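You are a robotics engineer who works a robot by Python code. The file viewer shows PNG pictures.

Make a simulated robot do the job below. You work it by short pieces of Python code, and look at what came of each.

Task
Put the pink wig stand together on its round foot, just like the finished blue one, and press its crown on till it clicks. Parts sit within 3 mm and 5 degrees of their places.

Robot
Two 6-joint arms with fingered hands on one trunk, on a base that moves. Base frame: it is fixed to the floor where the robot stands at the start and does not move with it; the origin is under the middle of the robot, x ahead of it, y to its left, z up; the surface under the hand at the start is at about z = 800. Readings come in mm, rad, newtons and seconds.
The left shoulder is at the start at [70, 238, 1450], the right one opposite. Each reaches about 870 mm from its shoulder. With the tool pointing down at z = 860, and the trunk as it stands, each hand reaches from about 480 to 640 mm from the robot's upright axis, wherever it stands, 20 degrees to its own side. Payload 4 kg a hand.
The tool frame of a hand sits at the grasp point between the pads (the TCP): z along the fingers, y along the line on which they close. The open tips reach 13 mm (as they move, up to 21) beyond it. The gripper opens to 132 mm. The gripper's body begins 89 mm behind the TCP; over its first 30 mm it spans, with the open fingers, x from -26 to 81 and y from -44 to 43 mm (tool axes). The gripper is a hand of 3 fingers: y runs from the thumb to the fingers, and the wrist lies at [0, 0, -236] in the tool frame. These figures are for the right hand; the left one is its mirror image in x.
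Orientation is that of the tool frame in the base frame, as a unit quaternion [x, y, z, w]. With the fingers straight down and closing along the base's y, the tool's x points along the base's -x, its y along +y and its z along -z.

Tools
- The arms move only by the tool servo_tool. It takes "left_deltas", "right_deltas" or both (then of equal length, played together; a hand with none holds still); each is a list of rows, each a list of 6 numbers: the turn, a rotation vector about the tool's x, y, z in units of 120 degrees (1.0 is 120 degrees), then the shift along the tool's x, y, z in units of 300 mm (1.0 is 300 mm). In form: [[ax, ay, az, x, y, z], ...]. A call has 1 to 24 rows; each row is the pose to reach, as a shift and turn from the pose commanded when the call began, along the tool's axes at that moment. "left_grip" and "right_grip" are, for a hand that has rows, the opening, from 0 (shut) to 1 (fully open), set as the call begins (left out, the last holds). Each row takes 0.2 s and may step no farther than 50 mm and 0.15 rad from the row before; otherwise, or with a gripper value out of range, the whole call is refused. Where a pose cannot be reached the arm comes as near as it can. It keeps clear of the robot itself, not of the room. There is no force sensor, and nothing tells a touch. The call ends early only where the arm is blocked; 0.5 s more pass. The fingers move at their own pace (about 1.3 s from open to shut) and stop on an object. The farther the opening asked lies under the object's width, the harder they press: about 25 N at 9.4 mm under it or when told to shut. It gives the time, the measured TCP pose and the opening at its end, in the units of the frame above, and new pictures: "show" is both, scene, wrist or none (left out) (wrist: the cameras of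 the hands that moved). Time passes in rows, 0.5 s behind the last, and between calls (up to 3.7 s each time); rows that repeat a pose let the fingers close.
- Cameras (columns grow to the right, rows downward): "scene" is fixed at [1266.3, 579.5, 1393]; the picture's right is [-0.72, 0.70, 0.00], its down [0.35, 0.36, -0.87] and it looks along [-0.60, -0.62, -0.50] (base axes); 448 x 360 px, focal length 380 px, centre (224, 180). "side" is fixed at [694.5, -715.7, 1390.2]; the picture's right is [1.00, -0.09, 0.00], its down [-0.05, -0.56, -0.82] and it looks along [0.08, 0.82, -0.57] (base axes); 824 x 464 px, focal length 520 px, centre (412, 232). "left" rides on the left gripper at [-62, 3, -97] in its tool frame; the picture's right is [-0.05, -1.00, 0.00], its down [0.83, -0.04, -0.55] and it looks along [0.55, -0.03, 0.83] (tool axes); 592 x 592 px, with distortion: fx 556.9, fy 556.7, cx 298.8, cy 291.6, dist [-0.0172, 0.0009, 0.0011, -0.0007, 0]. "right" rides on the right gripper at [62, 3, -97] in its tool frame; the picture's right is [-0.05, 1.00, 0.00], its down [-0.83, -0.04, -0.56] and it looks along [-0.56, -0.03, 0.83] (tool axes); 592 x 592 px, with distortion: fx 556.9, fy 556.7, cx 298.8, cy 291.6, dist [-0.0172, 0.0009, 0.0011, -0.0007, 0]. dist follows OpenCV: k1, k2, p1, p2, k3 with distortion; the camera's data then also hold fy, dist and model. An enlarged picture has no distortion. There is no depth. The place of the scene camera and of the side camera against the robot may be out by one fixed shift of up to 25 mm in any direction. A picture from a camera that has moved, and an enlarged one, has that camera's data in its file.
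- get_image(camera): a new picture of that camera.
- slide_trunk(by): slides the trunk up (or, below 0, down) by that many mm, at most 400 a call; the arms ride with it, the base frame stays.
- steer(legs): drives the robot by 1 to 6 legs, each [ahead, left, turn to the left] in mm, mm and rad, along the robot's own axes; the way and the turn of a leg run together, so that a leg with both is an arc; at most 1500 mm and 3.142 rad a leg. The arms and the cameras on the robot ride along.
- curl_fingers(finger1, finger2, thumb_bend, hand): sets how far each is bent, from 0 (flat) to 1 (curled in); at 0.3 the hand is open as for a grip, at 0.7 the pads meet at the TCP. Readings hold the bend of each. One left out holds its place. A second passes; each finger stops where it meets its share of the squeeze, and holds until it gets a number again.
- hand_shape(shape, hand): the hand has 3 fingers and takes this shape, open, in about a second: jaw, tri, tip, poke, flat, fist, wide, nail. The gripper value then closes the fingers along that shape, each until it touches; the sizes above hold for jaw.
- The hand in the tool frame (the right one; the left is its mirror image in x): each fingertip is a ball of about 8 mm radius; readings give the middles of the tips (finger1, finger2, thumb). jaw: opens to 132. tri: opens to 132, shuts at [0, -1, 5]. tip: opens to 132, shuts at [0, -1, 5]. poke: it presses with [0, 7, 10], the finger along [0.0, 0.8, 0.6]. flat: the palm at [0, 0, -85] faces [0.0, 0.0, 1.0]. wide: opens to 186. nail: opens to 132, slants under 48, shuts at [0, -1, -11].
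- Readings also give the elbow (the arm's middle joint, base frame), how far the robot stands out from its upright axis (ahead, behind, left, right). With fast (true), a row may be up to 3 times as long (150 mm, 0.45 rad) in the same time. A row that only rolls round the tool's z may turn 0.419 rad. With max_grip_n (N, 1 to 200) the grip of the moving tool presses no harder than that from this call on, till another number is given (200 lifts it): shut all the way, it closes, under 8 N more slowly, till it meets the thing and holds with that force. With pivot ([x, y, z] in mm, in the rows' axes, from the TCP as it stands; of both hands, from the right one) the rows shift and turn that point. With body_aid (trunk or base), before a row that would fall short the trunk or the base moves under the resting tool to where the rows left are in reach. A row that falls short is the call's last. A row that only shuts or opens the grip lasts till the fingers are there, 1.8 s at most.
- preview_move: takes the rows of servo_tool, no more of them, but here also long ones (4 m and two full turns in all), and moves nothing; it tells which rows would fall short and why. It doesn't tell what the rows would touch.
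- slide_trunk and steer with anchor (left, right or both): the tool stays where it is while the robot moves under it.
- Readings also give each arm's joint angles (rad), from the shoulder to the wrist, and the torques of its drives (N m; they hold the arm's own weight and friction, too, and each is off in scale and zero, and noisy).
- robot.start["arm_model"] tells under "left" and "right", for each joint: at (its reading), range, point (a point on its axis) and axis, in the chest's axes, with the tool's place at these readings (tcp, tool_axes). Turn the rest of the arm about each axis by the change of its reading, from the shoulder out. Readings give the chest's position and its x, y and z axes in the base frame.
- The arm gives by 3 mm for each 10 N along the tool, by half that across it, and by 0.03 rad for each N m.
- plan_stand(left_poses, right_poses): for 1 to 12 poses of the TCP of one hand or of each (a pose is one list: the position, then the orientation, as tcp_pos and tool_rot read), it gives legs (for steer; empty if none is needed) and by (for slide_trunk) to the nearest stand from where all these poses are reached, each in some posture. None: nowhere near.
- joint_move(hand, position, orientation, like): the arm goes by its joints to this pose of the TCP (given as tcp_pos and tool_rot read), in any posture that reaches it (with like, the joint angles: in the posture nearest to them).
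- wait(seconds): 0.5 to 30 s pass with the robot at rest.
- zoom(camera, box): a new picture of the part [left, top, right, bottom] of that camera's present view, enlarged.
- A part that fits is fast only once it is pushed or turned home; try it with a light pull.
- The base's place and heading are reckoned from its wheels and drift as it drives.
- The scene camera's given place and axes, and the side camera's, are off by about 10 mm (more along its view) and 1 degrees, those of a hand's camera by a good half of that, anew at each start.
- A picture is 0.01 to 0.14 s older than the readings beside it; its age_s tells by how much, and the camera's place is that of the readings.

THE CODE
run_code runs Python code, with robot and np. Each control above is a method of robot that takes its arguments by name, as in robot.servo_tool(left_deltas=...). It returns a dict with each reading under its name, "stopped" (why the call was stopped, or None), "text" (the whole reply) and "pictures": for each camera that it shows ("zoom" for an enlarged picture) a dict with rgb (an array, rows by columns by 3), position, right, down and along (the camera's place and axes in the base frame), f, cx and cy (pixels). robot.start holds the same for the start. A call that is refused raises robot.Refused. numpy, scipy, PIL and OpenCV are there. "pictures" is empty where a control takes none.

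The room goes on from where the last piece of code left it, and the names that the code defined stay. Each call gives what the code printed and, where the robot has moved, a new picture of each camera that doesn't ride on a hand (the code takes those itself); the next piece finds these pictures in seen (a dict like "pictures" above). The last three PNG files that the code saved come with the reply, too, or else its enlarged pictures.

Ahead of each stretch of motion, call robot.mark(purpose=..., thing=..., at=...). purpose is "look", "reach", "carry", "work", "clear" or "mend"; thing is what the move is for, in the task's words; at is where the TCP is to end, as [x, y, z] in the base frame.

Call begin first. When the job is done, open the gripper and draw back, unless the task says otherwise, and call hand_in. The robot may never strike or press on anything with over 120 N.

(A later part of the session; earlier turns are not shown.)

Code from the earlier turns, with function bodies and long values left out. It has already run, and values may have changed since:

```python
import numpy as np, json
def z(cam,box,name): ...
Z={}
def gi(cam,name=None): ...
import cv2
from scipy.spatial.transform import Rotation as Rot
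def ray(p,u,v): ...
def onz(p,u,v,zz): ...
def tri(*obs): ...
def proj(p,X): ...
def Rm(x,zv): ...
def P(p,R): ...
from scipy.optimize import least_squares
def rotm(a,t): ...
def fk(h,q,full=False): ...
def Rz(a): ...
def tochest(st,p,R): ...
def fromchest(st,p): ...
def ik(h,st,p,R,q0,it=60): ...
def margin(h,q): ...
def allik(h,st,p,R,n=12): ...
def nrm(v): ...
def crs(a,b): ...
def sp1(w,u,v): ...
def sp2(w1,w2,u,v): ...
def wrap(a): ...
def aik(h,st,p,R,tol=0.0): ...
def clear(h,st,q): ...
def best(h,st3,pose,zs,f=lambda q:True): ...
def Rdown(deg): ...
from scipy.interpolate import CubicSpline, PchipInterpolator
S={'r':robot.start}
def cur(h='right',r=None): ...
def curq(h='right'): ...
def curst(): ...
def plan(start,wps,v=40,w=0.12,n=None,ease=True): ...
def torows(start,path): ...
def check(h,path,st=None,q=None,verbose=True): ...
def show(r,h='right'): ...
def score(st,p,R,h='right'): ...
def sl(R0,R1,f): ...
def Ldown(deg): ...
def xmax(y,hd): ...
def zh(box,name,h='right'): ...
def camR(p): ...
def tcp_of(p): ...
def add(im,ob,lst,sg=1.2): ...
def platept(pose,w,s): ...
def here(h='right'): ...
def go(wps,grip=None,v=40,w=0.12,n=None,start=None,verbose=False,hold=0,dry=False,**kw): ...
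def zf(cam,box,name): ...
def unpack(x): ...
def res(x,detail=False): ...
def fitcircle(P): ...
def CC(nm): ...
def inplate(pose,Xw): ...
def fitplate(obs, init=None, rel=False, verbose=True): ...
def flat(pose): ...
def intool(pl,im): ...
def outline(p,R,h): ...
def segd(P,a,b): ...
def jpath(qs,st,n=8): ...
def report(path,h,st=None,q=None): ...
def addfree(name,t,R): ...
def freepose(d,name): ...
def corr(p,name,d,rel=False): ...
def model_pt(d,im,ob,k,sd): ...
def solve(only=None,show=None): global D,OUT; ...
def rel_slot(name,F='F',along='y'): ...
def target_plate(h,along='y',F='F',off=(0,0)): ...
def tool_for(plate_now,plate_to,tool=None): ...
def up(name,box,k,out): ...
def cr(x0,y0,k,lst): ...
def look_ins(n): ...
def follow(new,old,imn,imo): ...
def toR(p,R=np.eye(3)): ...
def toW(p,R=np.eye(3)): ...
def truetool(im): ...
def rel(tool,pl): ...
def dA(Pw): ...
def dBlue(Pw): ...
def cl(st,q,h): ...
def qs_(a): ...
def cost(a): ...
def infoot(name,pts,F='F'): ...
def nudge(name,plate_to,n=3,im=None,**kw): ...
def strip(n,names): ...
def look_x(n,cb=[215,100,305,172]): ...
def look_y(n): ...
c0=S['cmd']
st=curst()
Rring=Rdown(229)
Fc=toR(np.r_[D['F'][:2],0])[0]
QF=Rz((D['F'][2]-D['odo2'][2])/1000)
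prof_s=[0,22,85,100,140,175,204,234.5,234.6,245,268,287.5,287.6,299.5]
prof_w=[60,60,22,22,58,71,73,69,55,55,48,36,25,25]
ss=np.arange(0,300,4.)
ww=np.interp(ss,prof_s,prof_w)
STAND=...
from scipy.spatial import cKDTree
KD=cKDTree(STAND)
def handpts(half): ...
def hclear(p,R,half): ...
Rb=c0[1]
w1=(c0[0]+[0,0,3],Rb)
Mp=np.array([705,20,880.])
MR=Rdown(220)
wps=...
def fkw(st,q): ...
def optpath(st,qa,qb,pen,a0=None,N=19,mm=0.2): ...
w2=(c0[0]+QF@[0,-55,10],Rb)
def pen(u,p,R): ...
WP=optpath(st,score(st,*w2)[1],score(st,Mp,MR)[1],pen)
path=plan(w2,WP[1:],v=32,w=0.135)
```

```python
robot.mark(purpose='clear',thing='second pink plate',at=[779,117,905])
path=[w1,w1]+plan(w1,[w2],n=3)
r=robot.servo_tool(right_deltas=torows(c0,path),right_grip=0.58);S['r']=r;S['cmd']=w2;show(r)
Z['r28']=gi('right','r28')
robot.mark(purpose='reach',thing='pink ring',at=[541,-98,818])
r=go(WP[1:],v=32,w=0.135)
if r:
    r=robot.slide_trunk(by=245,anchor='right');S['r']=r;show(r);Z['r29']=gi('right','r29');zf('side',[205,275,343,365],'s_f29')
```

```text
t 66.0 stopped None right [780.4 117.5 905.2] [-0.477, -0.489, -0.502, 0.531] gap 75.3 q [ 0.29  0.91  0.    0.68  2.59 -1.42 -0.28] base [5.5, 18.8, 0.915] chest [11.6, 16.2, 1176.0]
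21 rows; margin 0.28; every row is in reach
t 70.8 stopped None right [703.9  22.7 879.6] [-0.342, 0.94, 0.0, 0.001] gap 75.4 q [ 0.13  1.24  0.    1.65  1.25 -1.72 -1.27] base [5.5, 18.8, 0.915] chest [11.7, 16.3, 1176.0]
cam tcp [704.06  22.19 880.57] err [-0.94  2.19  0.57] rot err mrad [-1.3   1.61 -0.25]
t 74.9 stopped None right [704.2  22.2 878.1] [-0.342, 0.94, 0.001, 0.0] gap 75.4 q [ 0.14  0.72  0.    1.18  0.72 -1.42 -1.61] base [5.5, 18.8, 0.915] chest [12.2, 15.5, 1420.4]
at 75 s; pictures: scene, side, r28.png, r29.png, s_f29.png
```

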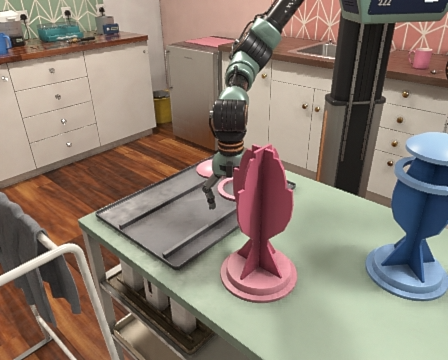

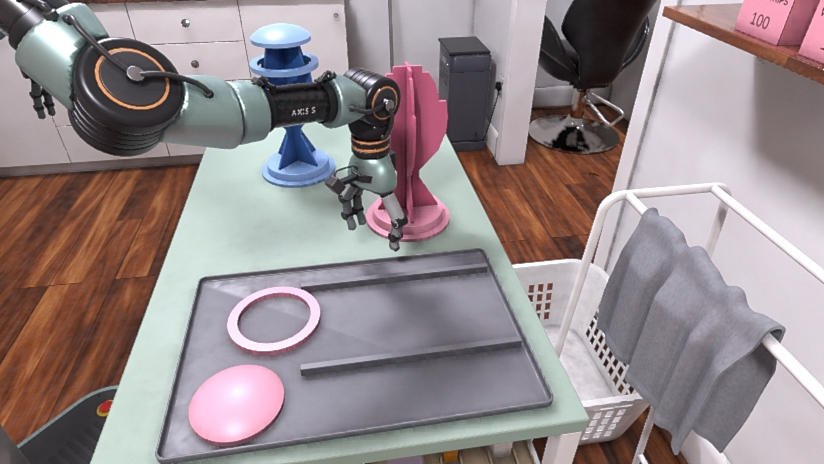

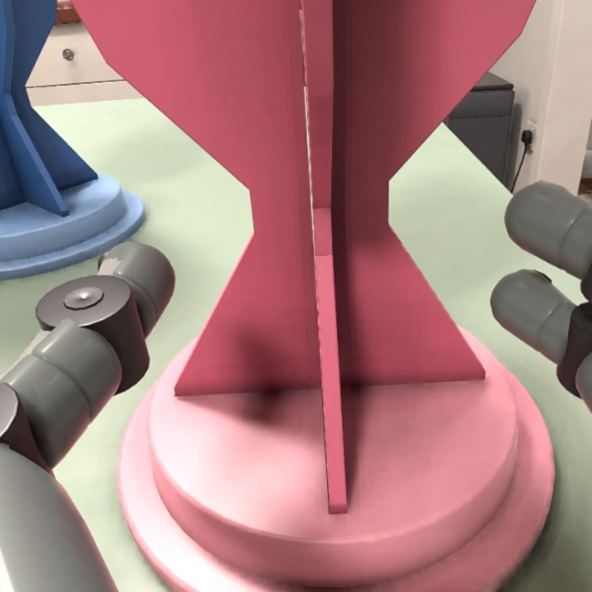

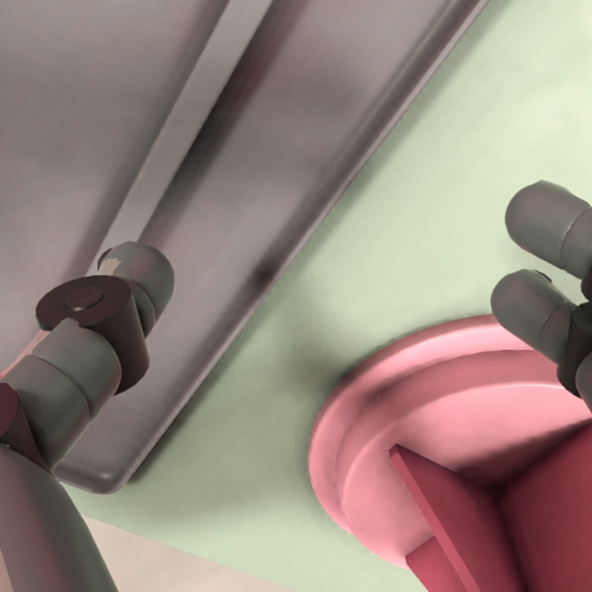

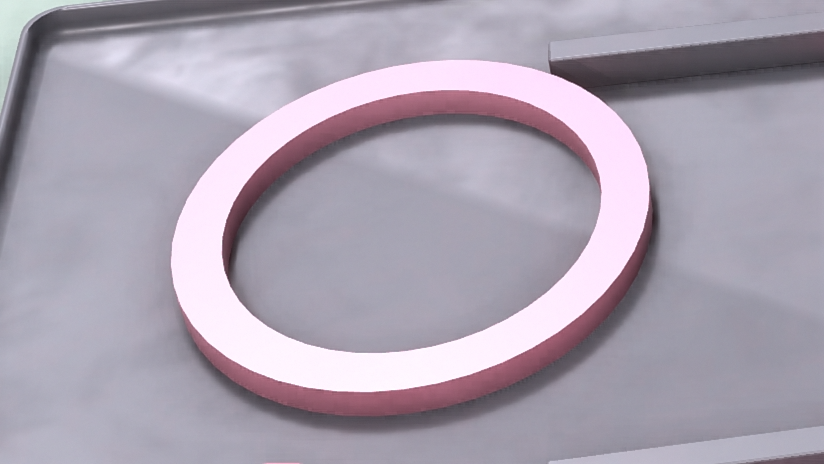

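```python
def circ_res(C,u,v,c,zz,R_):
    Xp=onz(C,u,v,zz);a=np.arctan2(Xp[1]-c[1],Xp[0]-c[0]);best_=None
    aa=a+np.linspace(-0.25,0.25,41);P_=np.array([proj(C,[c[0]+R_*np.cos(b),c[1]+R_*np.sin(b),zz]) for b in aa[::10]])
    P_=CubicSpline(aa[::10],P_)(aa);k=np.clip(np.linalg.norm(P_-[u,v],axis=1).argmin(),1,39);tn=nrm(P_[k+1]-P_[k-1]);d=np.array([u,v])-P_[k]
    return tn[0]*d[1]-tn[1]*d[0]
RO=[('s_f29','o',[(171,256),(650,195),(462,59),(366,391),(250,122),(560,316),(600,104),(215,346)]),('s_f29','i',[(222,247),(601,195),(456,90),(370,353)]),('s_f29','b',[(366,416)]),('s_f29','ib',[(456,113)]),
('c_pA_bot','o',[(136,97),(272,37),(411,106),(275,175)]),('c_pA_bot','i',[(164,102),(383,106),(272,51),(275,160)]),('r3_pA','o',[(450,125),(280,78),(175,2)]),('r2_pA','o',[(430,43),(280,4),(565,3)]),('r0','o',[(455,228),(550,311)]),('r0','i',[(481,225)])]
def fr(x):
    o=[]
    for im,k,pts_ in RO:
        C=CC(im)
        for u,v in pts_: o.append(circ_res(C,u,v,x[:2],x[2]-(x[5] if 'b' in k else 0),x[4] if 'i' in k else x[3]))
    return np.array(o)
s=least_squares(fr,[541,-98,815,70,56,10],loss='soft_l1');RING=s.x;print(RING,s.fun.round(1),np.sqrt(np.diag(np.linalg.inv(s.jac.T@s.jac))))
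zf('side',[170,355,308,455],'s_f29c');zf('scene',[185,150,260,210],'c_f29c')
```

```text
[541.65 -97.67 815.66  69.69  55.36  10.22] [ -0.2   1.3   0.1   0.3   4.5 -10.7  -4.   -1.   -0.6   0.2  -0.8   1.    0.2   0.2   0.7   0.4   0.7  -0.5   0.    1.   -0.7   0.1   0.6   1.5  -1.1  -0.2
  -0.7  -0.5   1.4   0.6  -0.5] [0.13 0.17 0.21 0.11 0.18 0.4 ]
at 75 s; pictures: s_f29c.png, c_f29c.png
```

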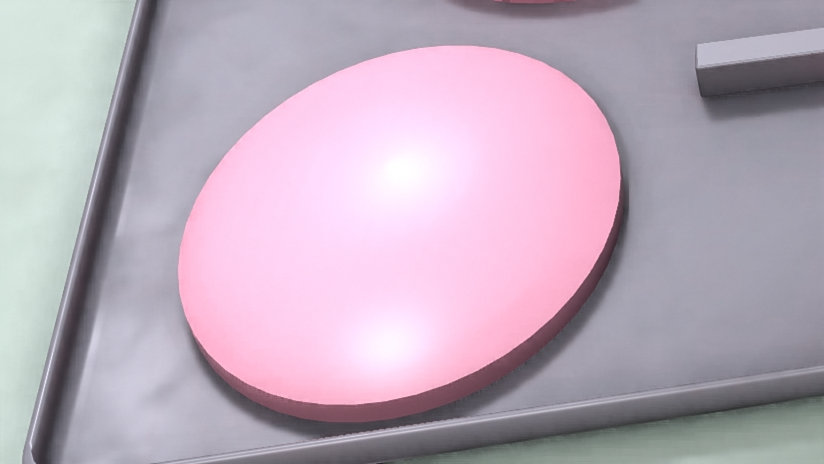

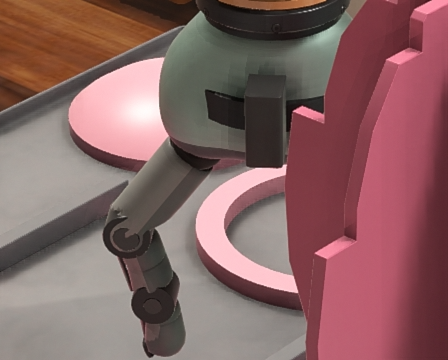

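```python
r=robot.hand_shape(shape='wide',hand='right');S['r']=r;print(r['right_fingertips'],r['right_finger_gap'],r['right_bend'])
Rring=Rdown(229)
r=go([toR([RING[0],RING[1],838],Rring)],grip=0.83,v=32,verbose=False)
if r: print(r['right_fingertips'],r['right_finger_gap'],r['right_bend']);Z['r30']=gi('right','r30');zf('side',[195,265,355,365],'s_f30');zf('scene',[195,150,285,222],'c_f30')
```

```text
[[12.2, 100.3, -10.4], [-11.8, 100.1, -11.1], [-0.1, -99.3, -12.6]] 184.5 [0.04, 0.05, 0.0]
8 rows; margin 0.46; every row is in reach
t 78.4 stopped None right [ 543.5 -100.5  835. ] [-0.414, 0.91, -0.001, 0.004] gap 152.9 q [-0.69  1.    0.    1.72  0.9  -0.96 -1.35] base [5.5, 18.8, 0.915] chest [11.5, 14.9, 1419.4]
cam tcp [ 542.77 -101.57  835.69] err [ 0.81 -1.67 -2.31] rot err mrad [-0.91 -7.45  0.73]
[[12.6, 85.0, -1.3], [-11.9, 84.8, -0.7], [0.3, -86.8, -2.9]] 152.9 [0.2, 0.2, 0.15]
at 78 s; pictures: scene, side, r30.png, s_f30.png, c_f30.png
```

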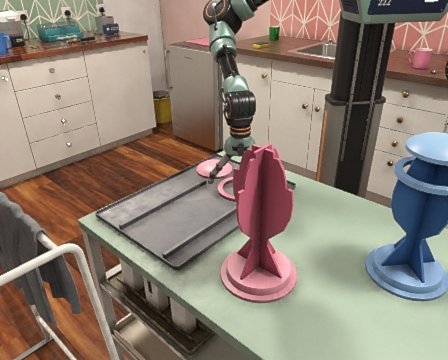

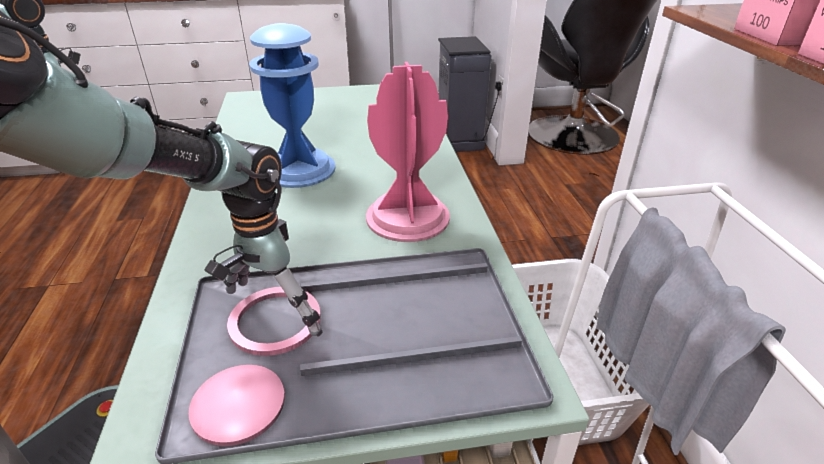

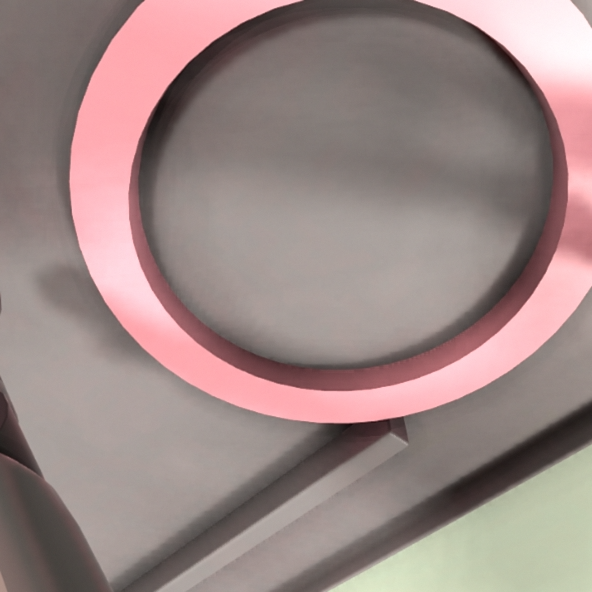

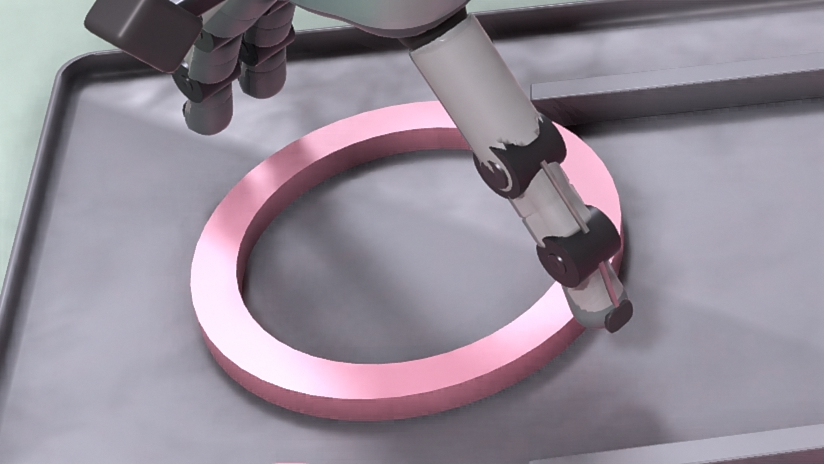

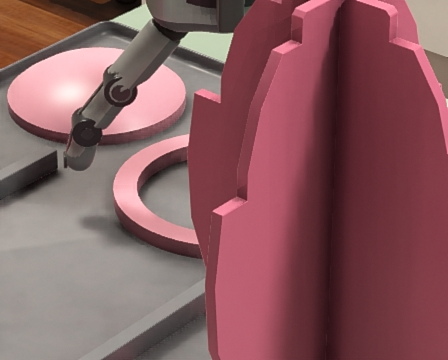

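```python
def edgepts(im,c,zz,R_,angs,C=None,sr=8,pick=None):
    C=C or corr(Z[im],im,D,True);I=cv2.GaussianBlur(np.asarray(Z[im]['rgb']).astype(np.float32),(0,0),0.8);o=[]
    for a in angs:
        f=lambda a_,r_:proj(C,[c[0]+r_*np.cos(a_),c[1]+r_*np.sin(a_),zz]);p=f(a,R_);tn=nrm(f(a+0.01,R_)-p);n_=np.array([tn[1],-tn[0]])
        if n_@(f(a,R_+1)-p)<0: n_=-n_
        k=np.arange(-sr,sr+.01,0.25);q=p+k[:,None]*n_
        if q.min()<1 or q[:,0].max()>I.shape[1]-2 or q[:,1].max()>I.shape[0]-2: continue
        pr=cv2.remap(I,q[None,:,0].astype(np.float32),q[None,:,1].astype(np.float32),cv2.INTER_LINEAR)[0];g=np.linalg.norm(np.gradient(pr,axis=0),axis=1)
        j=g.argmax()
        if g[j]>2 and 0<j<len(k)-1: o.append(tuple(q[j]))
    return o
C=corr(Z['r30'],'r30',D,True);c=toR([RING[0],RING[1],0])[0]
po=edgepts('r30',c,RING[2],RING[3],np.arange(0,6.28,0.1),C,14);pi_=edgepts('r30',c,RING[2],RING[4],np.arange(0,6.28,0.1),C,10)
def f(x): return np.array([circ_res(C,u,v,x[:2],x[2],RING[3]) for u,v in po]+[circ_res(C,u,v,x[:2],x[2],RING[4]) for u,v in pi_])
s=least_squares(f,[c[0],c[1],RING[2]],loss='cauchy');print(len(po),len(pi_),s.x,'expected',c,np.median(np.abs(s.fun)))
t,R=here();print('ring centre (top) in tool',R.T@(s.x-t));ringR=s.x.copy()
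```

```text
38 57 [540.05 -99.32 814.46] expected [541.95 -99.9    0.  ] 0.21985476238462962
ring centre (top) in tool [ 0.19  3.65 21.2 ]
at 78 s; pictures: none, as the robot has not moved
```

```python
Rr=toR([0,0,0],Rring)[1]
r=go([(np.array([ringR[0],ringR[1],ringR[2]+1.9]),Rr)],n=4)
if r:
    Z['r31']=gi('right','r31');C=corr(Z['r31'],'r31',D,True)
    def ringfit(im,c0_,sr=12):
        C=corr(Z[im],im,D,True);po=edgepts(im,c0_,c0_[2],RING[3],np.arange(0,6.28,0.07),C,sr);pi_=edgepts(im,c0_,c0_[2],RING[4],np.arange(0,6.28,0.07),C,sr)
        f=lambda x:np.array([circ_res(C,u,v,x[:2],x[2],RING[3]) for u,v in po]+[circ_res(C,u,v,x[:2],x[2],RING[4]) for u,v in pi_])
        s=least_squares(f,c0_,loss='cauchy');t,R=tcp_of(Z[im]);print(len(po),len(pi_),'ring',s.x,'med',np.median(np.abs(s.fun)).round(2),'in tool',R.T@(s.x-t));return s.x
    ringfit('r31',ringR);zf('side',[195,265,355,365],'s_f31');zf('scene',[195,150,285,222],'c_f31');print(r['right_fingertips'])
```

```text
4 rows; margin 0.47; every row is in reach
t 79.7 stopped None right [539.7 -98.2 816.5] [-0.414, 0.91, 0.004, 0.001] gap 152.9 q [-0.63  0.9   0.    1.66  0.85 -0.99 -1.43] base [5.5, 18.8, 0.915] chest [11.4, 15.0, 1419.4]
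cam tcp [539.62 -98.58 816.93] err [-0.43  0.74  0.57] rot err mrad [5.16 2.34 3.05]
53 81 ring [539.9  -99.28 814.52] med 0.19 in tool [ 0.35 -0.68  2.4 ]
[[12.6, 85.0, -1.3], [-11.9, 84.8, -0.7], [0.3, -86.8, -2.9]]
at 80 s; pictures: scene, side, r31.png, s_f31.png, c_f31.png
```

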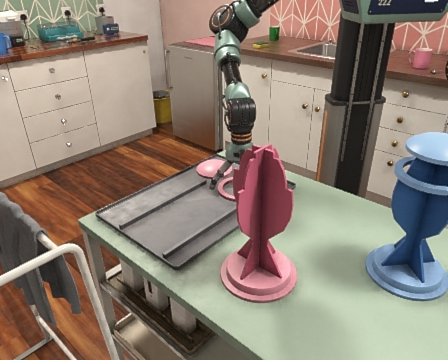

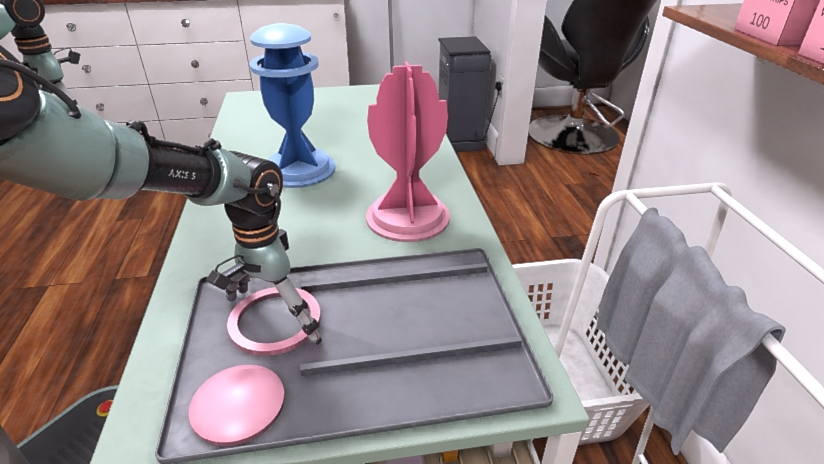

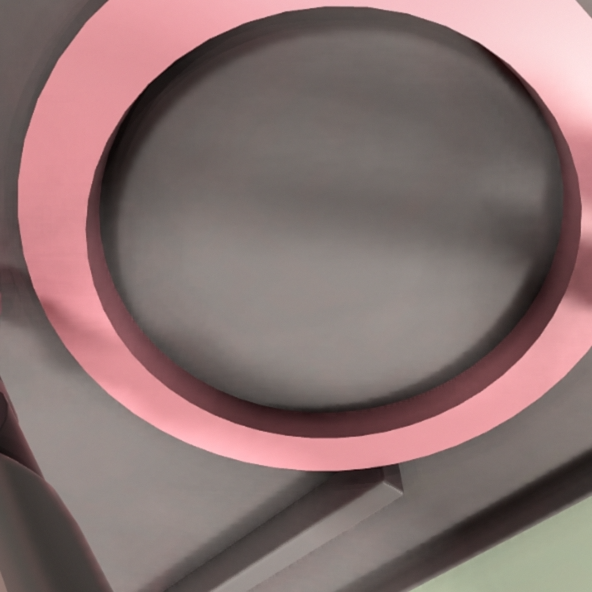

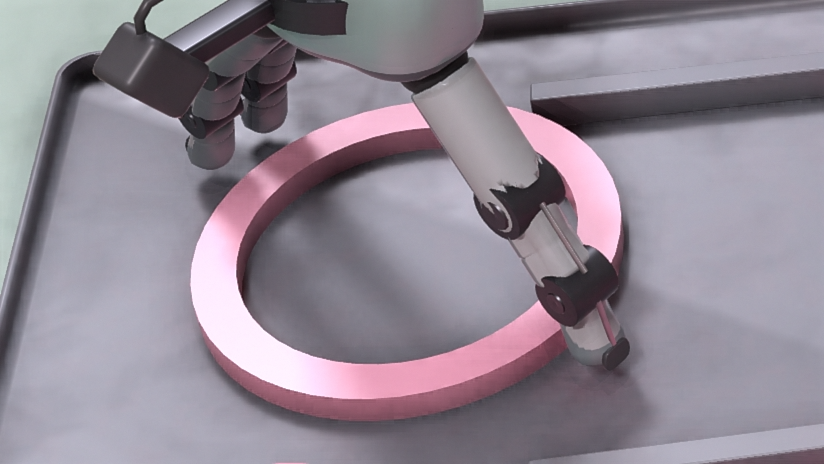

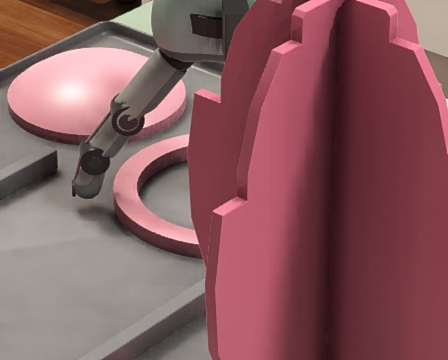

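```python
r=robot.servo_tool(right_deltas=[[0,0,0,0,0,1.0/300]]*4,right_grip=0.0,max_grip_n=15);S['r']=r;show(r);print(r['right_fingertips'],r['right_bend'])
Z['r32']=gi('right','r32');ringfit('r32',ringR);zf('side',[195,265,355,365],'s_f32');zf('scene',[195,150,285,222],'c_f32')
```

```text
t 81.4 stopped None right [539.3 -97.9 816.5] [-0.414, 0.91, 0.002, 0.003] gap 131.0 q [-0.63  0.89  0.    1.66  0.84 -0.99 -1.42] base [5.5, 18.8, 0.915] chest [11.4, 14.6, 1419.1]
[[11.8, 73.8, 4.3], [-12.0, 74.2, 4.2], [0.2, -75.9, 4.1]] [0.3, 0.3, 0.3]
52 79 ring [539.83 -97.71 814.43] med 0.32 in tool [ 0.2  -0.06  2.31]
at 81 s; pictures: scene, side, r32.png, s_f32.png, c_f32.png
```

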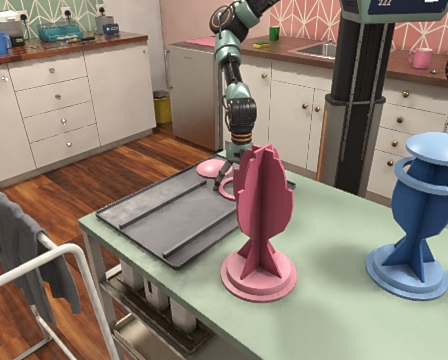

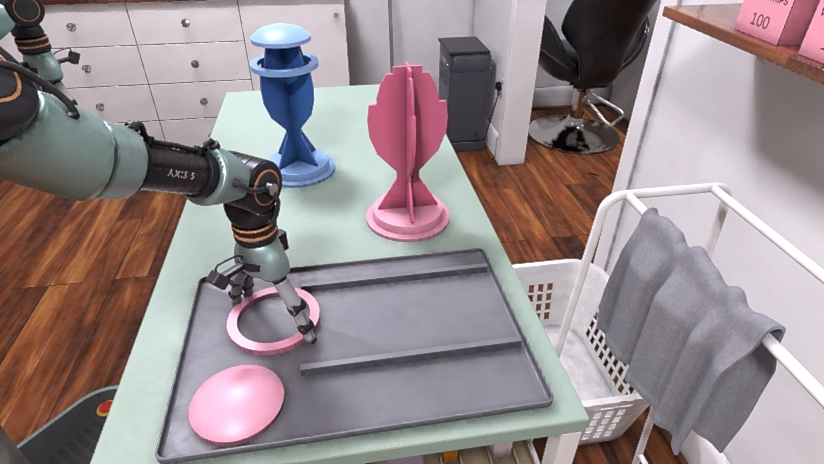

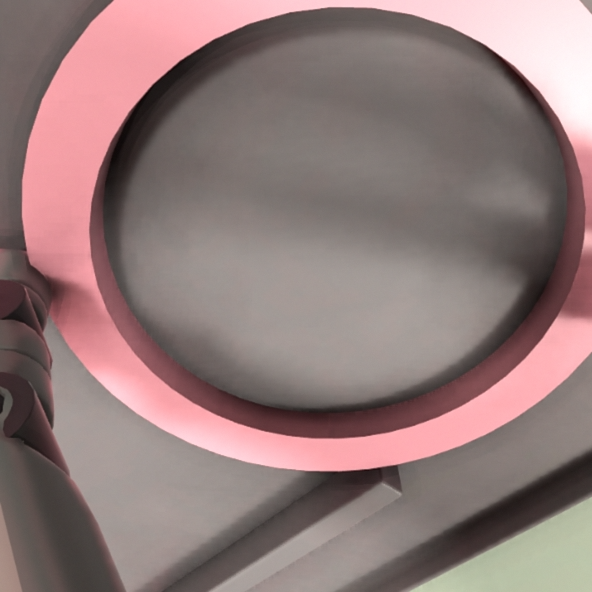

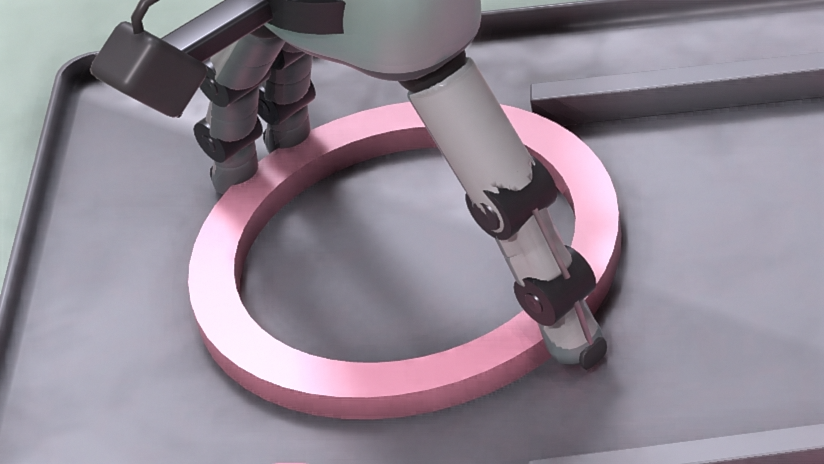

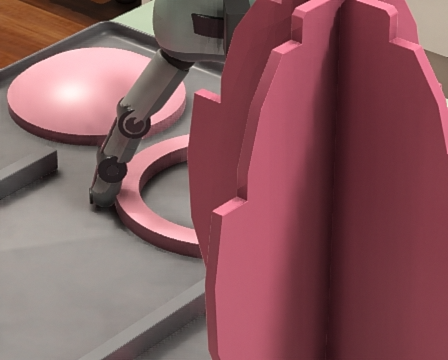

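```python
robot.mark(purpose='carry',thing='pink ring',at=[775,177,1056])
r=robot.slide_trunk(by=68);S['r']=r;show(r);print(r['right_fingertips'],r['trunk travel left (down, up)'])
Z['r33']=gi('right','r33');t,R=here();ringfit('r33',t+R@[0,0,2.4]);zf('side',[185,240,345,340],'s_f33')
```

```text
t 82.8 stopped None right [538.8 -97.9 883.6] [-0.414, 0.91, 0.002, 0.002] gap 131.0 q [-0.62  0.88  0.    1.65  0.85 -0.99 -1.44] base [5.5, 18.8, 0.915] chest [11.4, 15.1, 1489.4]
[[11.8, 73.8, 4.3], [-12.0, 74.2, 4.2], [0.2, -75.9, 4.1]] [-936.0, 4.0]
52 78 ring [538.71 -98.57 881.3 ] med 0.42 in tool [0.25 0.27 2.62]
at 83 s; pictures: scene, side, r33.png, s_f33.png
```

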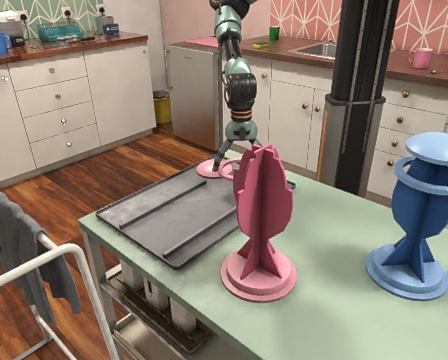

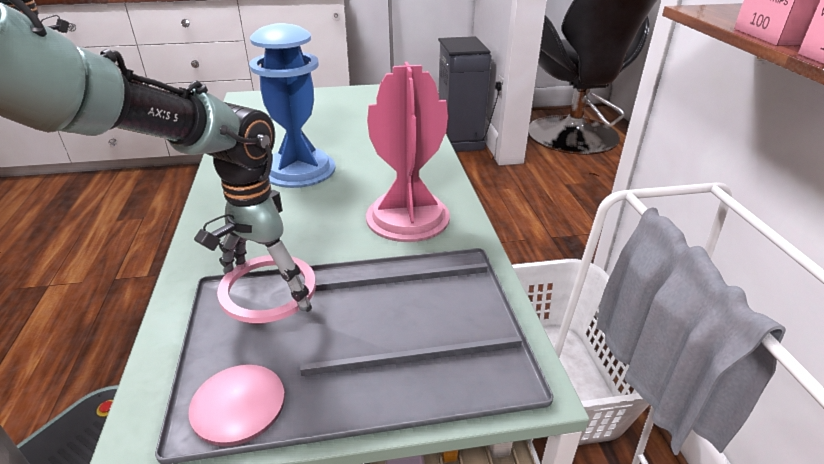

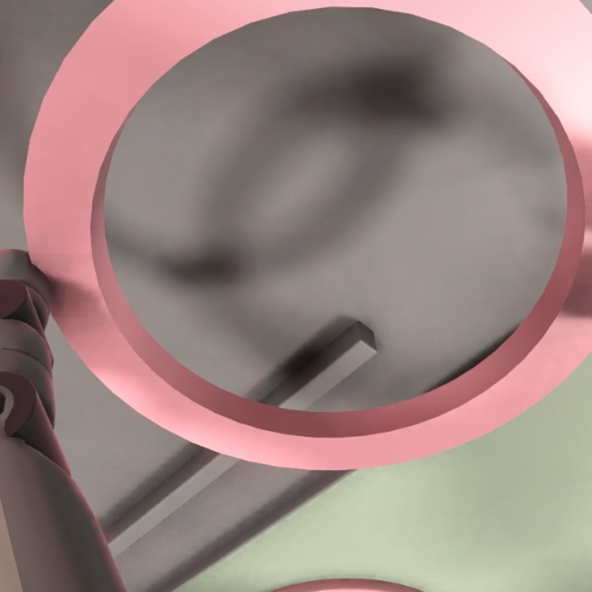

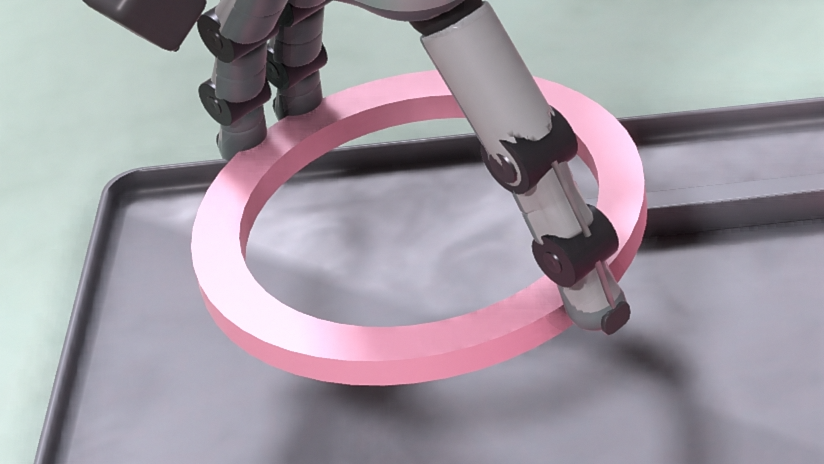

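```python
st=curst();Rr=toR([0,0,0],Rdown(229+0.0))[1]
RP=np.array([[70*np.cos(a),70*np.sin(a),12.6] for a in np.arange(0,6.28,0.2)])
def rclear(p,R): return KD.query(p+RP@R.T)[0].min()
top=np.r_[Fc[:2],1130]
wps=[(np.array(p,float),Rr) for p in ([585,-50,965],[635,12,1060],[690,80,1125],[735,132,1140],top)]
path=plan(here(),wps,v=32);check('right',path);print([(round(rclear(p,R)),round(hclear(p,R,75)[0]),round(hclear(p,R,75)[2])) for p,R in path])
r=go(wps,v=32)
if r: print(r['right_fingertips']);Z['r34']=gi('right','r34');zf('side',[340,30,478,130],'s_f34');zf('scene',[215,115,315,195],'c_f34')
```

```text
0 [546. -91. 896.] [-0.62  0.93  1.66  0.89 -1.   -1.43] m0.53 jump0.05 clr121
   1 [560. -77. 921.] [-0.61  1.01  1.7   0.94 -1.04 -1.38] m0.55 jump0.07 clr146
   2 [574. -62. 946.] [-0.58  1.08  1.73  0.99 -1.08 -1.34] m0.57 jump0.07 clr170
   3 [588. -47. 970.] [-0.54  1.14  1.76  1.04 -1.12 -1.32] m0.61 jump0.06 clr195
   4 [601. -31. 996.] [-0.5   1.19  1.78  1.1  -1.16 -1.3 ] m0.65 jump0.05 clr220
   5 [ 613.  -16. 1021.] [-0.43  1.22  1.78  1.13 -1.22 -1.29] m0.72 jump0.07 clr245
   6 [ 626.    0. 1045.] [-0.33  1.2   1.78  1.14 -1.32 -1.31] m0.68 jump0.10 clr270
   7 [ 640.   18. 1067.] [-0.19  1.14  1.75  1.11 -1.46 -1.34] m0.55 jump0.14 clr287
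   8 [ 655.   37. 1089.] [-0.05  1.06  1.71  1.06 -1.6  -1.38] m0.41 jump0.15 clr276
   9 [ 670.   56. 1109.] [ 0.11  0.97  1.66  0.98 -1.73 -1.44] m0.28 jump0.15 clr267
   10 [ 688.   78. 1124.] [ 0.26  0.87  1.57  0.87 -1.83 -1.51] m0.17 jump0.16 clr258
   11 [ 708.  101. 1134.] [ 0.41  0.77  1.45  0.73 -1.9  -1.6 ] m0.11 jump0.15 clr250
   12 [ 729.  125. 1140.] [ 0.55  0.68  1.31  0.6  -1.91 -1.68] m0.09 jump0.14 clr243
   13 [ 750.  149. 1139.] [ 0.69  0.6   1.13  0.48 -1.88 -1.77] m0.13 jump0.18 clr236
   14 [ 767.  167. 1134.] [ 0.8   0.55  0.95  0.38 -1.81 -1.83] m0.20 jump0.18 clr232
   15 [ 775.  176. 1130.] [ 0.86  0.52  0.84  0.34 -1.77 -1.85] m0.24 jump0.11 clr230
[(211, 262, 348), (204, 243, 332), (200, 225, 316), (177, 209, 300), (155, 198, 285), (135, 181, 270), (116, 163, 255), (96, 143, 239), (82, 126, 223), (63, 112, 208), (42, 96, 195), (22, 78, 182), (22, 64, 171), (25, 56, 164), (36, 52, 161), (40, 52, 160)]
16 rows; margin 0.09; every row is in reach
t 86.8 stopped None right [ 776.4  176.8 1129. ] [-0.415, 0.91, -0.002, -0.002] gap 131.0 q [ 0.85  0.52  0.    0.87  0.34 -1.78 -1.84] base [5.5, 18.8, 0.915] chest [13.0, 17.3, 1490.3]
cam tcp [ 775.99  177.58 1129.37] err [ 0.53  1.6  -0.63] rot err mrad [-3.49  1.69  2.87]
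[[12.4, 73.2, 5.1], [-12.1, 72.4, 5.0], [0.1, -77.0, 4.0]]
at 87 s; pictures: scene, side, r34.png, s_f34.png, c_f34.png
```

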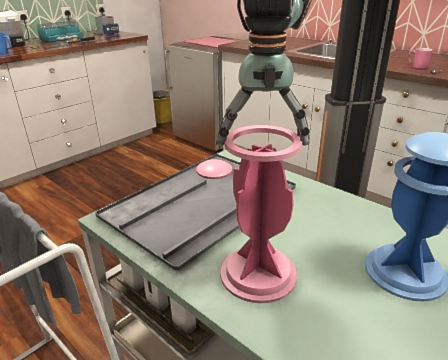

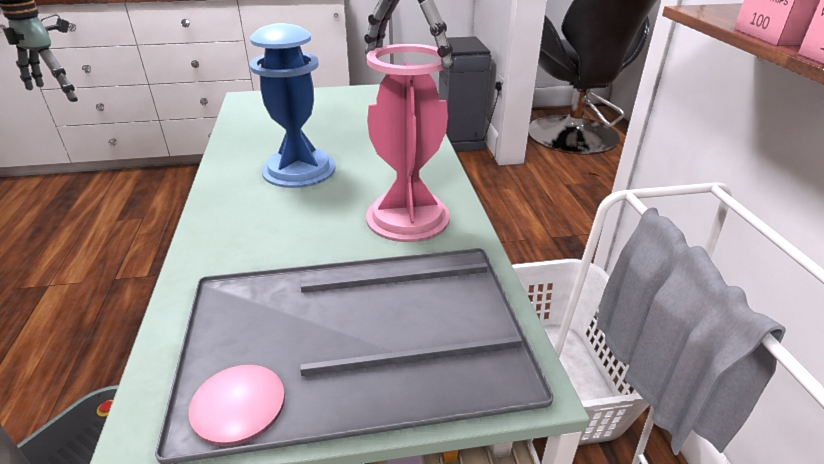

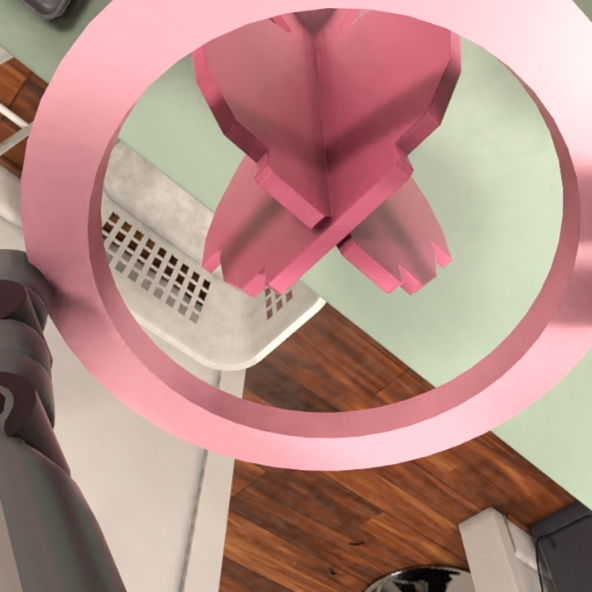

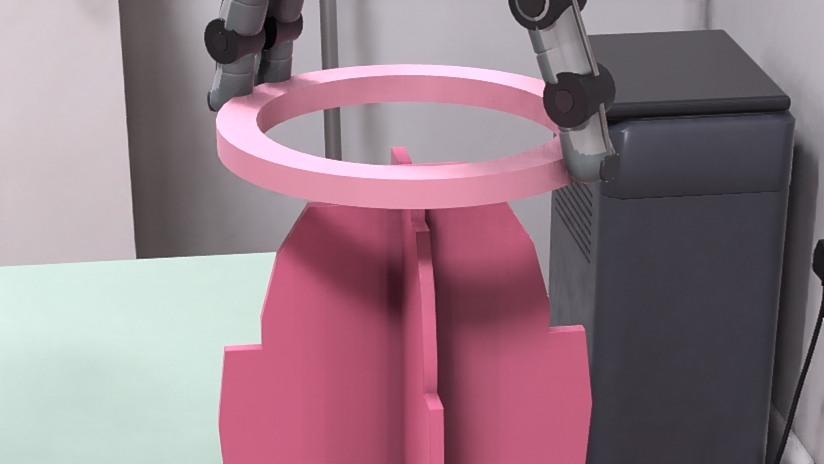

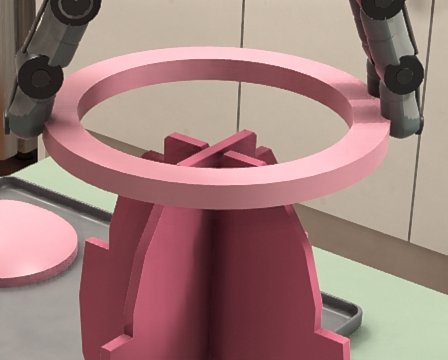

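```python
zh([190,40,470,320],'r34_X')
def circ3(C,c,n_,R_,aa):
    e1=nrm(np.cross(n_,[1,0.01,0]));e2=np.cross(n_,e1);return np.array([proj(C,c+R_*(np.cos(a)*e1+np.sin(a)*e2)) for a in aa])
def circd(C,pts_,c,n_,R_):
    aa=np.linspace(0,2*np.pi,73);P_=circ3(C,c,n_,R_,aa);P_[-1]=P_[0];Pd=CubicSpline(aa,P_,bc_type='periodic')(np.linspace(0,2*np.pi,1441)[:-1])
    k=cKDTree(Pd).query(pts_)[1];tn=np.roll(Pd,-1,0)[k]-np.roll(Pd,1,0)[k];tn/=np.linalg.norm(tn,axis=1)[:,None];d=np.array(pts_)-Pd[k];return tn[:,0]*d[:,1]-tn[:,1]*d[:,0]
def ringfit6(im,c0_,sr=7):
    C=corr(Z[im],im,D,True);po=edgepts(im,c0_,c0_[2],RING[3],np.arange(0,6.28,0.05),C,sr);pi_=edgepts(im,c0_,c0_[2],RING[4],np.arange(0,6.28,0.05),C,sr)
    nv=lambda x:nrm(np.array([x[3]/1000,x[4]/1000,1]))
    f=lambda x:np.r_[circd(C,po,x[:3],nv(x),RING[3]),circd(C,pi_,x[:3],nv(x),RING[4])]
    s=least_squares(f,np.r_[c0_,0,0],loss='cauchy');t,R=tcp_of(Z[im]);print(len(po),len(pi_),'ring',s.x,'med',np.median(np.abs(s.fun)).round(2),'in tool',R.T@(s.x[:3]-t));return s.x
t,R=here();rg=ringfit6('r34',t+R@[0.2,0,2.6])
C=corr(Z['r34_X'],'r34_X',D,True)
for nm,pl in (('A',target_plate(-18,'y')),('B',target_plate(-18,'x'))):
    pl=toR(*pl)
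    for k in ('t2','9'):
        print(nm,k,[(sd,b,proj(C,pl[0]+pl[1]@[sd*OUT[k][0],OUT[k][1],5*b]).round().tolist()) for sd in(1,-1) for b in (0,1)])
```

```text
74 115 ring [ 776.51  177.17 1126.45    1.85    2.4 ] med 0.2 in tool [-0.05 -0.66  2.92]
A t2 [(1, 0, [433.0, 501.0]), (1, 1, [405.0, 525.0]), (-1, 0, [164.0, 268.0]), (-1, 1, [136.0, 298.0])]
A 9 [(1, 0, [483.0, 509.0]), (1, 1, [456.0, 530.0]), (-1, 0, [87.0, 159.0]), (-1, 1, [61.0, 190.0])]
B t2 [(1, 0, [419.0, 259.0]), (1, 1, [449.0, 288.0]), (-1, 0, [154.0, 509.0]), (-1, 1, [183.0, 531.0])]
B 9 [(1, 0, [488.0, 145.0]), (1, 1, [516.0, 174.0]), (-1, 0, [99.0, 519.0]), (-1, 1, [126.0, 539.0])]
at 87 s; pictures: r34_X.png
```

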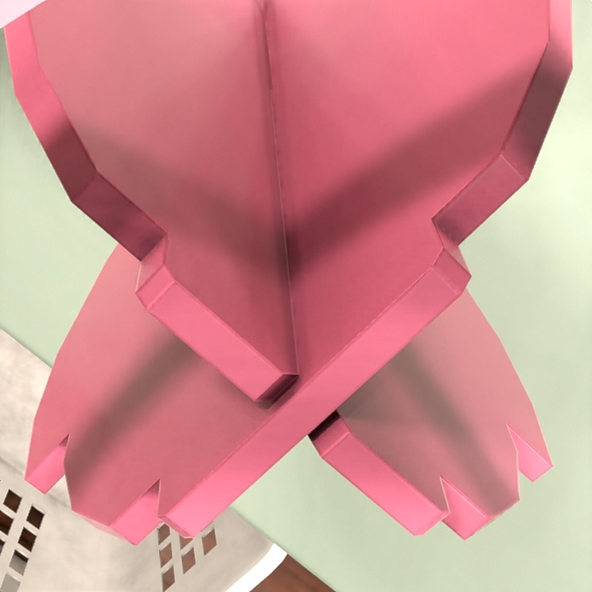

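```python
def crossfit(im,obs):
    C=corr(Z[im],im,D,True)
    def f(x):
        o=[]
        for nm,k,sd,b,u,v in obs:
            pl=toR(*target_plate(-18,'y' if nm=='A' else 'x'));Xp=pl[0]+pl[1]@[sd*OUT[k][0],OUT[k][1],5*b]
            Xp=Rz(x[3]/1000)@(Xp-Fc)+Fc+x[:3];o+=list(proj(C,Xp)-[u,v])
        return np.array(o)
    s=least_squares(f,np.zeros(4),loss='soft_l1');print('cross shift',s.x,'res',s.fun.round(0));return Fc+s.x[:3]+[0,0,D['F'][3]-18+OUT['t2'][1]]
cx=crossfit('r34_X',[('A','t2',1,0,443,514),('A','t2',1,1,416,536),('A','t2',-1,0,174,281),('A','t2',-1,1,147,310),('A','9',-1,0,98,174),('A','9',-1,1,72,203),('A','9',1,1,465,540),
 ('B','t2',1,0,432,267),('B','t2',1,1,461,295),('B','t2',-1,0,163,518),('B','t2',-1,1,191,540),('B','9',1,0,501,152),('B','9',1,1,529,181),('B','9',-1,0,108,525),('B','9',-1,1,135,546)])
print('tab top centre',cx,'ring',rg[:3]);zsh=cx[2]-OUT['t2'][1]+OUT['sh'][1];print('shoulder z',zsh)
robot.mark(purpose='work',thing='pink ring onto the shoulders',at=[775,177,1056])
st=here();d=cx-rg[:3];dR=Rot.from_rotvec([rg[4]/1000,-rg[3]/1000,0]).as_matrix()
dz=zsh+16+10.2-rg[2];print(d,dz)
r=go([(st[0]+[d[0],d[1],dz*0.35],dR@st[1]),(st[0]+[d[0],d[1],dz],dR@st[1])],v=14,start=st)
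if r: print(r['right_fingertips']);Z['r35']=gi('right','r35');zf('side',[340,45,478,135],'s_f35');zf('scene',[215,135,315,215],'c_f35')
```

```text
cross shift [-0.46  1.42  1.16 -0.11] res [ 1. -3. -1. -2.  1. -3. -0. -2. -1. -6. -1. -4.  1. -1. -0.  2.  0.  3.  1.  1.  2.  1. -0.  2. -1.  2.  0.  3. -0.  2.]
tab top centre [ 775.    177.39 1109.45] ring [ 776.51  177.17 1126.45]
shoulder z 1044.4787555692033
[ -1.51   0.22 -17.  ] -55.77164953340025
6 rows; margin 0.26; every row is in reach
t 89.0 stopped None right [ 775.1  175.1 1074.1] [-0.414, 0.91, 0.001, 0.001] gap 130.5 q [ 0.82  0.5   0.    0.76  0.33 -1.63 -1.86] base [5.5, 18.8, 0.915] chest [13.1, 17.5, 1490.3]
cam tcp [ 775.87  176.25 1076.26] err [ 1.39 -1.55  2.66] rot err mrad [ 1.7  -2.92 -2.76]
[[12.4, 73.2, 5.1], [-11.9, 71.9, 5.1], [0.1, -76.7, 2.7]]
at 89 s; pictures: scene, side, r35.png, s_f35.png, c_f35.png
```

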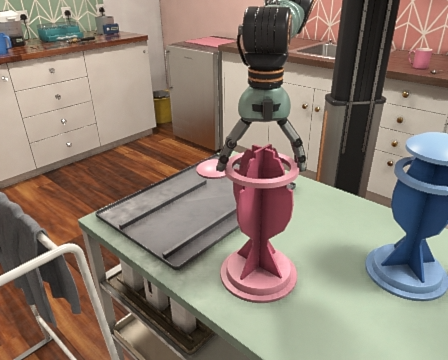

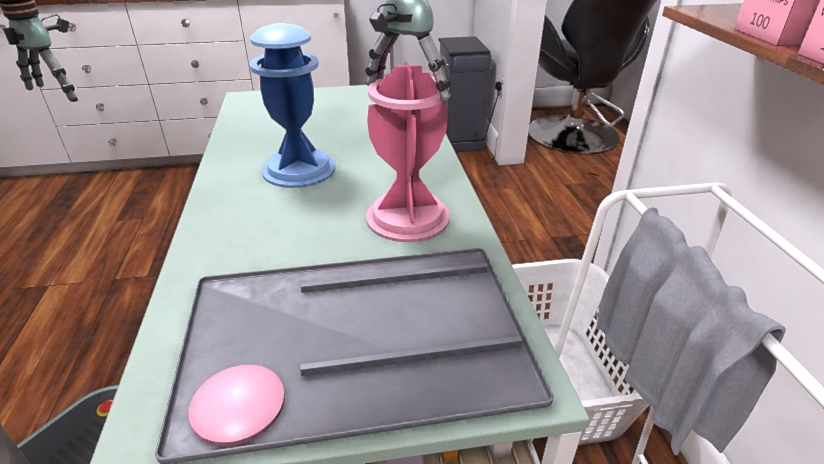

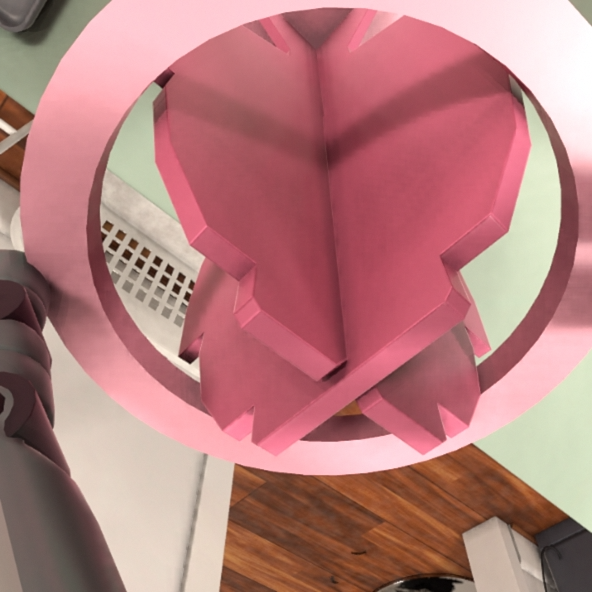

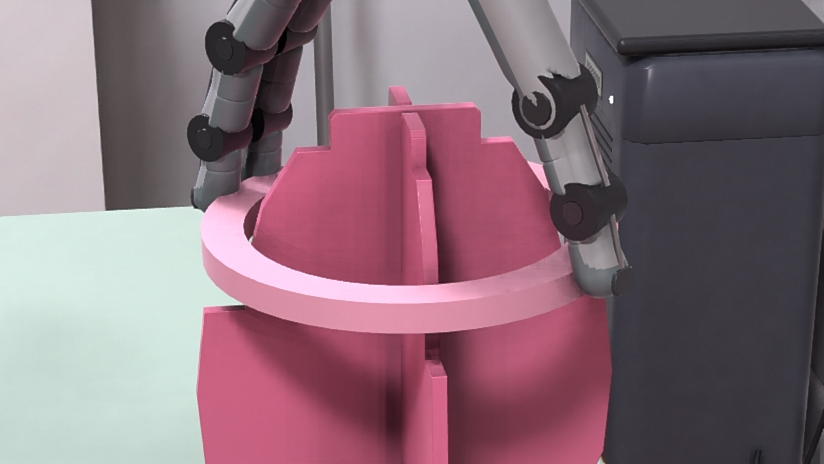

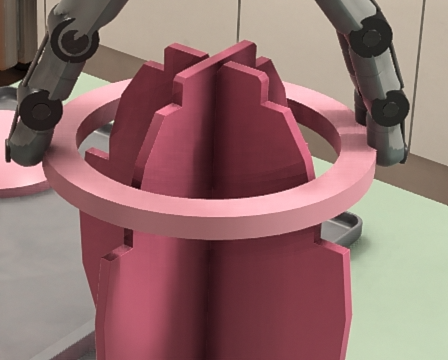

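```python
t,R=here();rg=ringfit6('r35',t+R@[0.2,-0.8,2.6],sr=9)
zh([170,190,510,470],'r35_X');C=corr(Z['r35_X'],'r35_X',D,True)
for nm,pl in (('A',target_plate(-18,'y')),('B',target_plate(-18,'x'))):
    pl=toR(*pl)
    for k in ('t2','9'):
        print(nm,k,[(sd,b,proj(C,pl[0]+pl[1]@[sd*OUT[k][0],OUT[k][1],5*b]+[-0.5,1.4,1.2]).round().tolist()) for sd in(1,-1) for b in (0,1)])
print(S['r']['right_joint torques'])
```

```text
73 112 ring [ 776.68  175.6  1073.45  -16.85  -19.08] med 0.27 in tool [-0.04 -1.03  2.82]
A t2 [(1, 0, [480.0, 481.0]), (1, 1, [445.0, 503.0]), (-1, 0, [163.0, 248.0]), (-1, 1, [128.0, 280.0])]
A 9 [(1, 0, [525.0, 454.0]), (1, 1, [493.0, 474.0]), (-1, 0, [69.0, 102.0]), (-1, 1, [39.0, 136.0])]
B t2 [(1, 0, [480.0, 239.0]), (1, 1, [514.0, 269.0]), (-1, 0, [153.0, 488.0]), (-1, 1, [187.0, 509.0])]
B 9 [(1, 0, [559.0, 86.0]), (1, 1, [590.0, 118.0]), (-1, 0, [93.0, 464.0]), (-1, 1, [124.0, 483.0])]
[18.17, 6.14, -0.32, 6.09, -0.05, -0.25, -0.13]
at 89 s; pictures: r35_X.png
```

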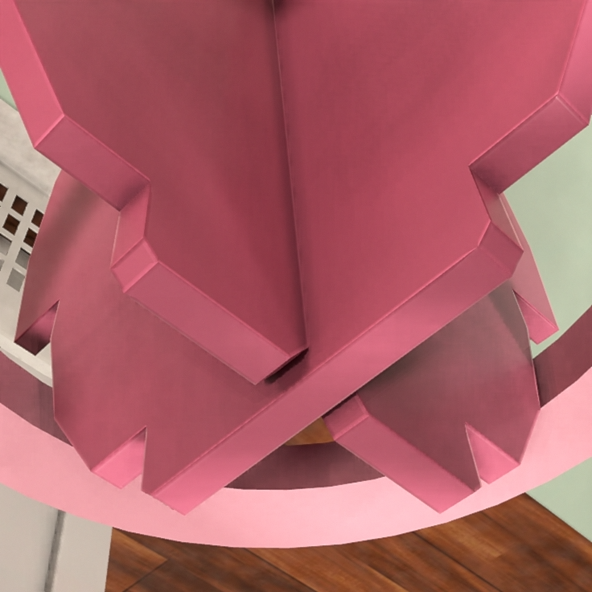

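```python
cx=crossfit('r35_X',[('A','t2',1,0,475,491),('A','t2',1,1,441,513),('A','t2',-1,0,159,260),('A','t2',-1,1,125,292),('A','9',-1,0,65,114),('A','9',-1,1,35,148),('A','9',1,1,489,484),('A','9',1,0,519,465),
 ('B','t2',1,0,477,247),('B','t2',1,1,511,278),('B','t2',-1,0,152,494),('B','t2',-1,1,184,515),('B','9',1,0,557,93),('B','9',1,1,588,124),('B','9',-1,0,92,470),('B','9',-1,1,123,489)])
zsh=cx[2]-OUT['t2'][1]+OUT['sh'][1];print('tab top centre',cx,'ring',rg,'shoulder z',zsh,'ring bottom over shoulder',rg[2]-10.2-zsh)
```

```text
cross shift [0.24 1.73 1.79 1.12] res [ 2. -2.  1. -1.  1. -2. -0. -2.  1. -2.  0. -3.  2. -2.  4. -3. -1.  2. -0.  1. -2.  3.  0.  2. -1.  3. -1.  3. -1.  2. -2.  1.]
tab top centre [ 775.7   177.71 1110.07] ring [ 776.68  175.6  1073.45  -16.85  -19.08] shoulder z 1045.102246837529 ring bottom over shoulder 18.143159817474725
at 89 s; pictures: none, as the robot has not moved
```

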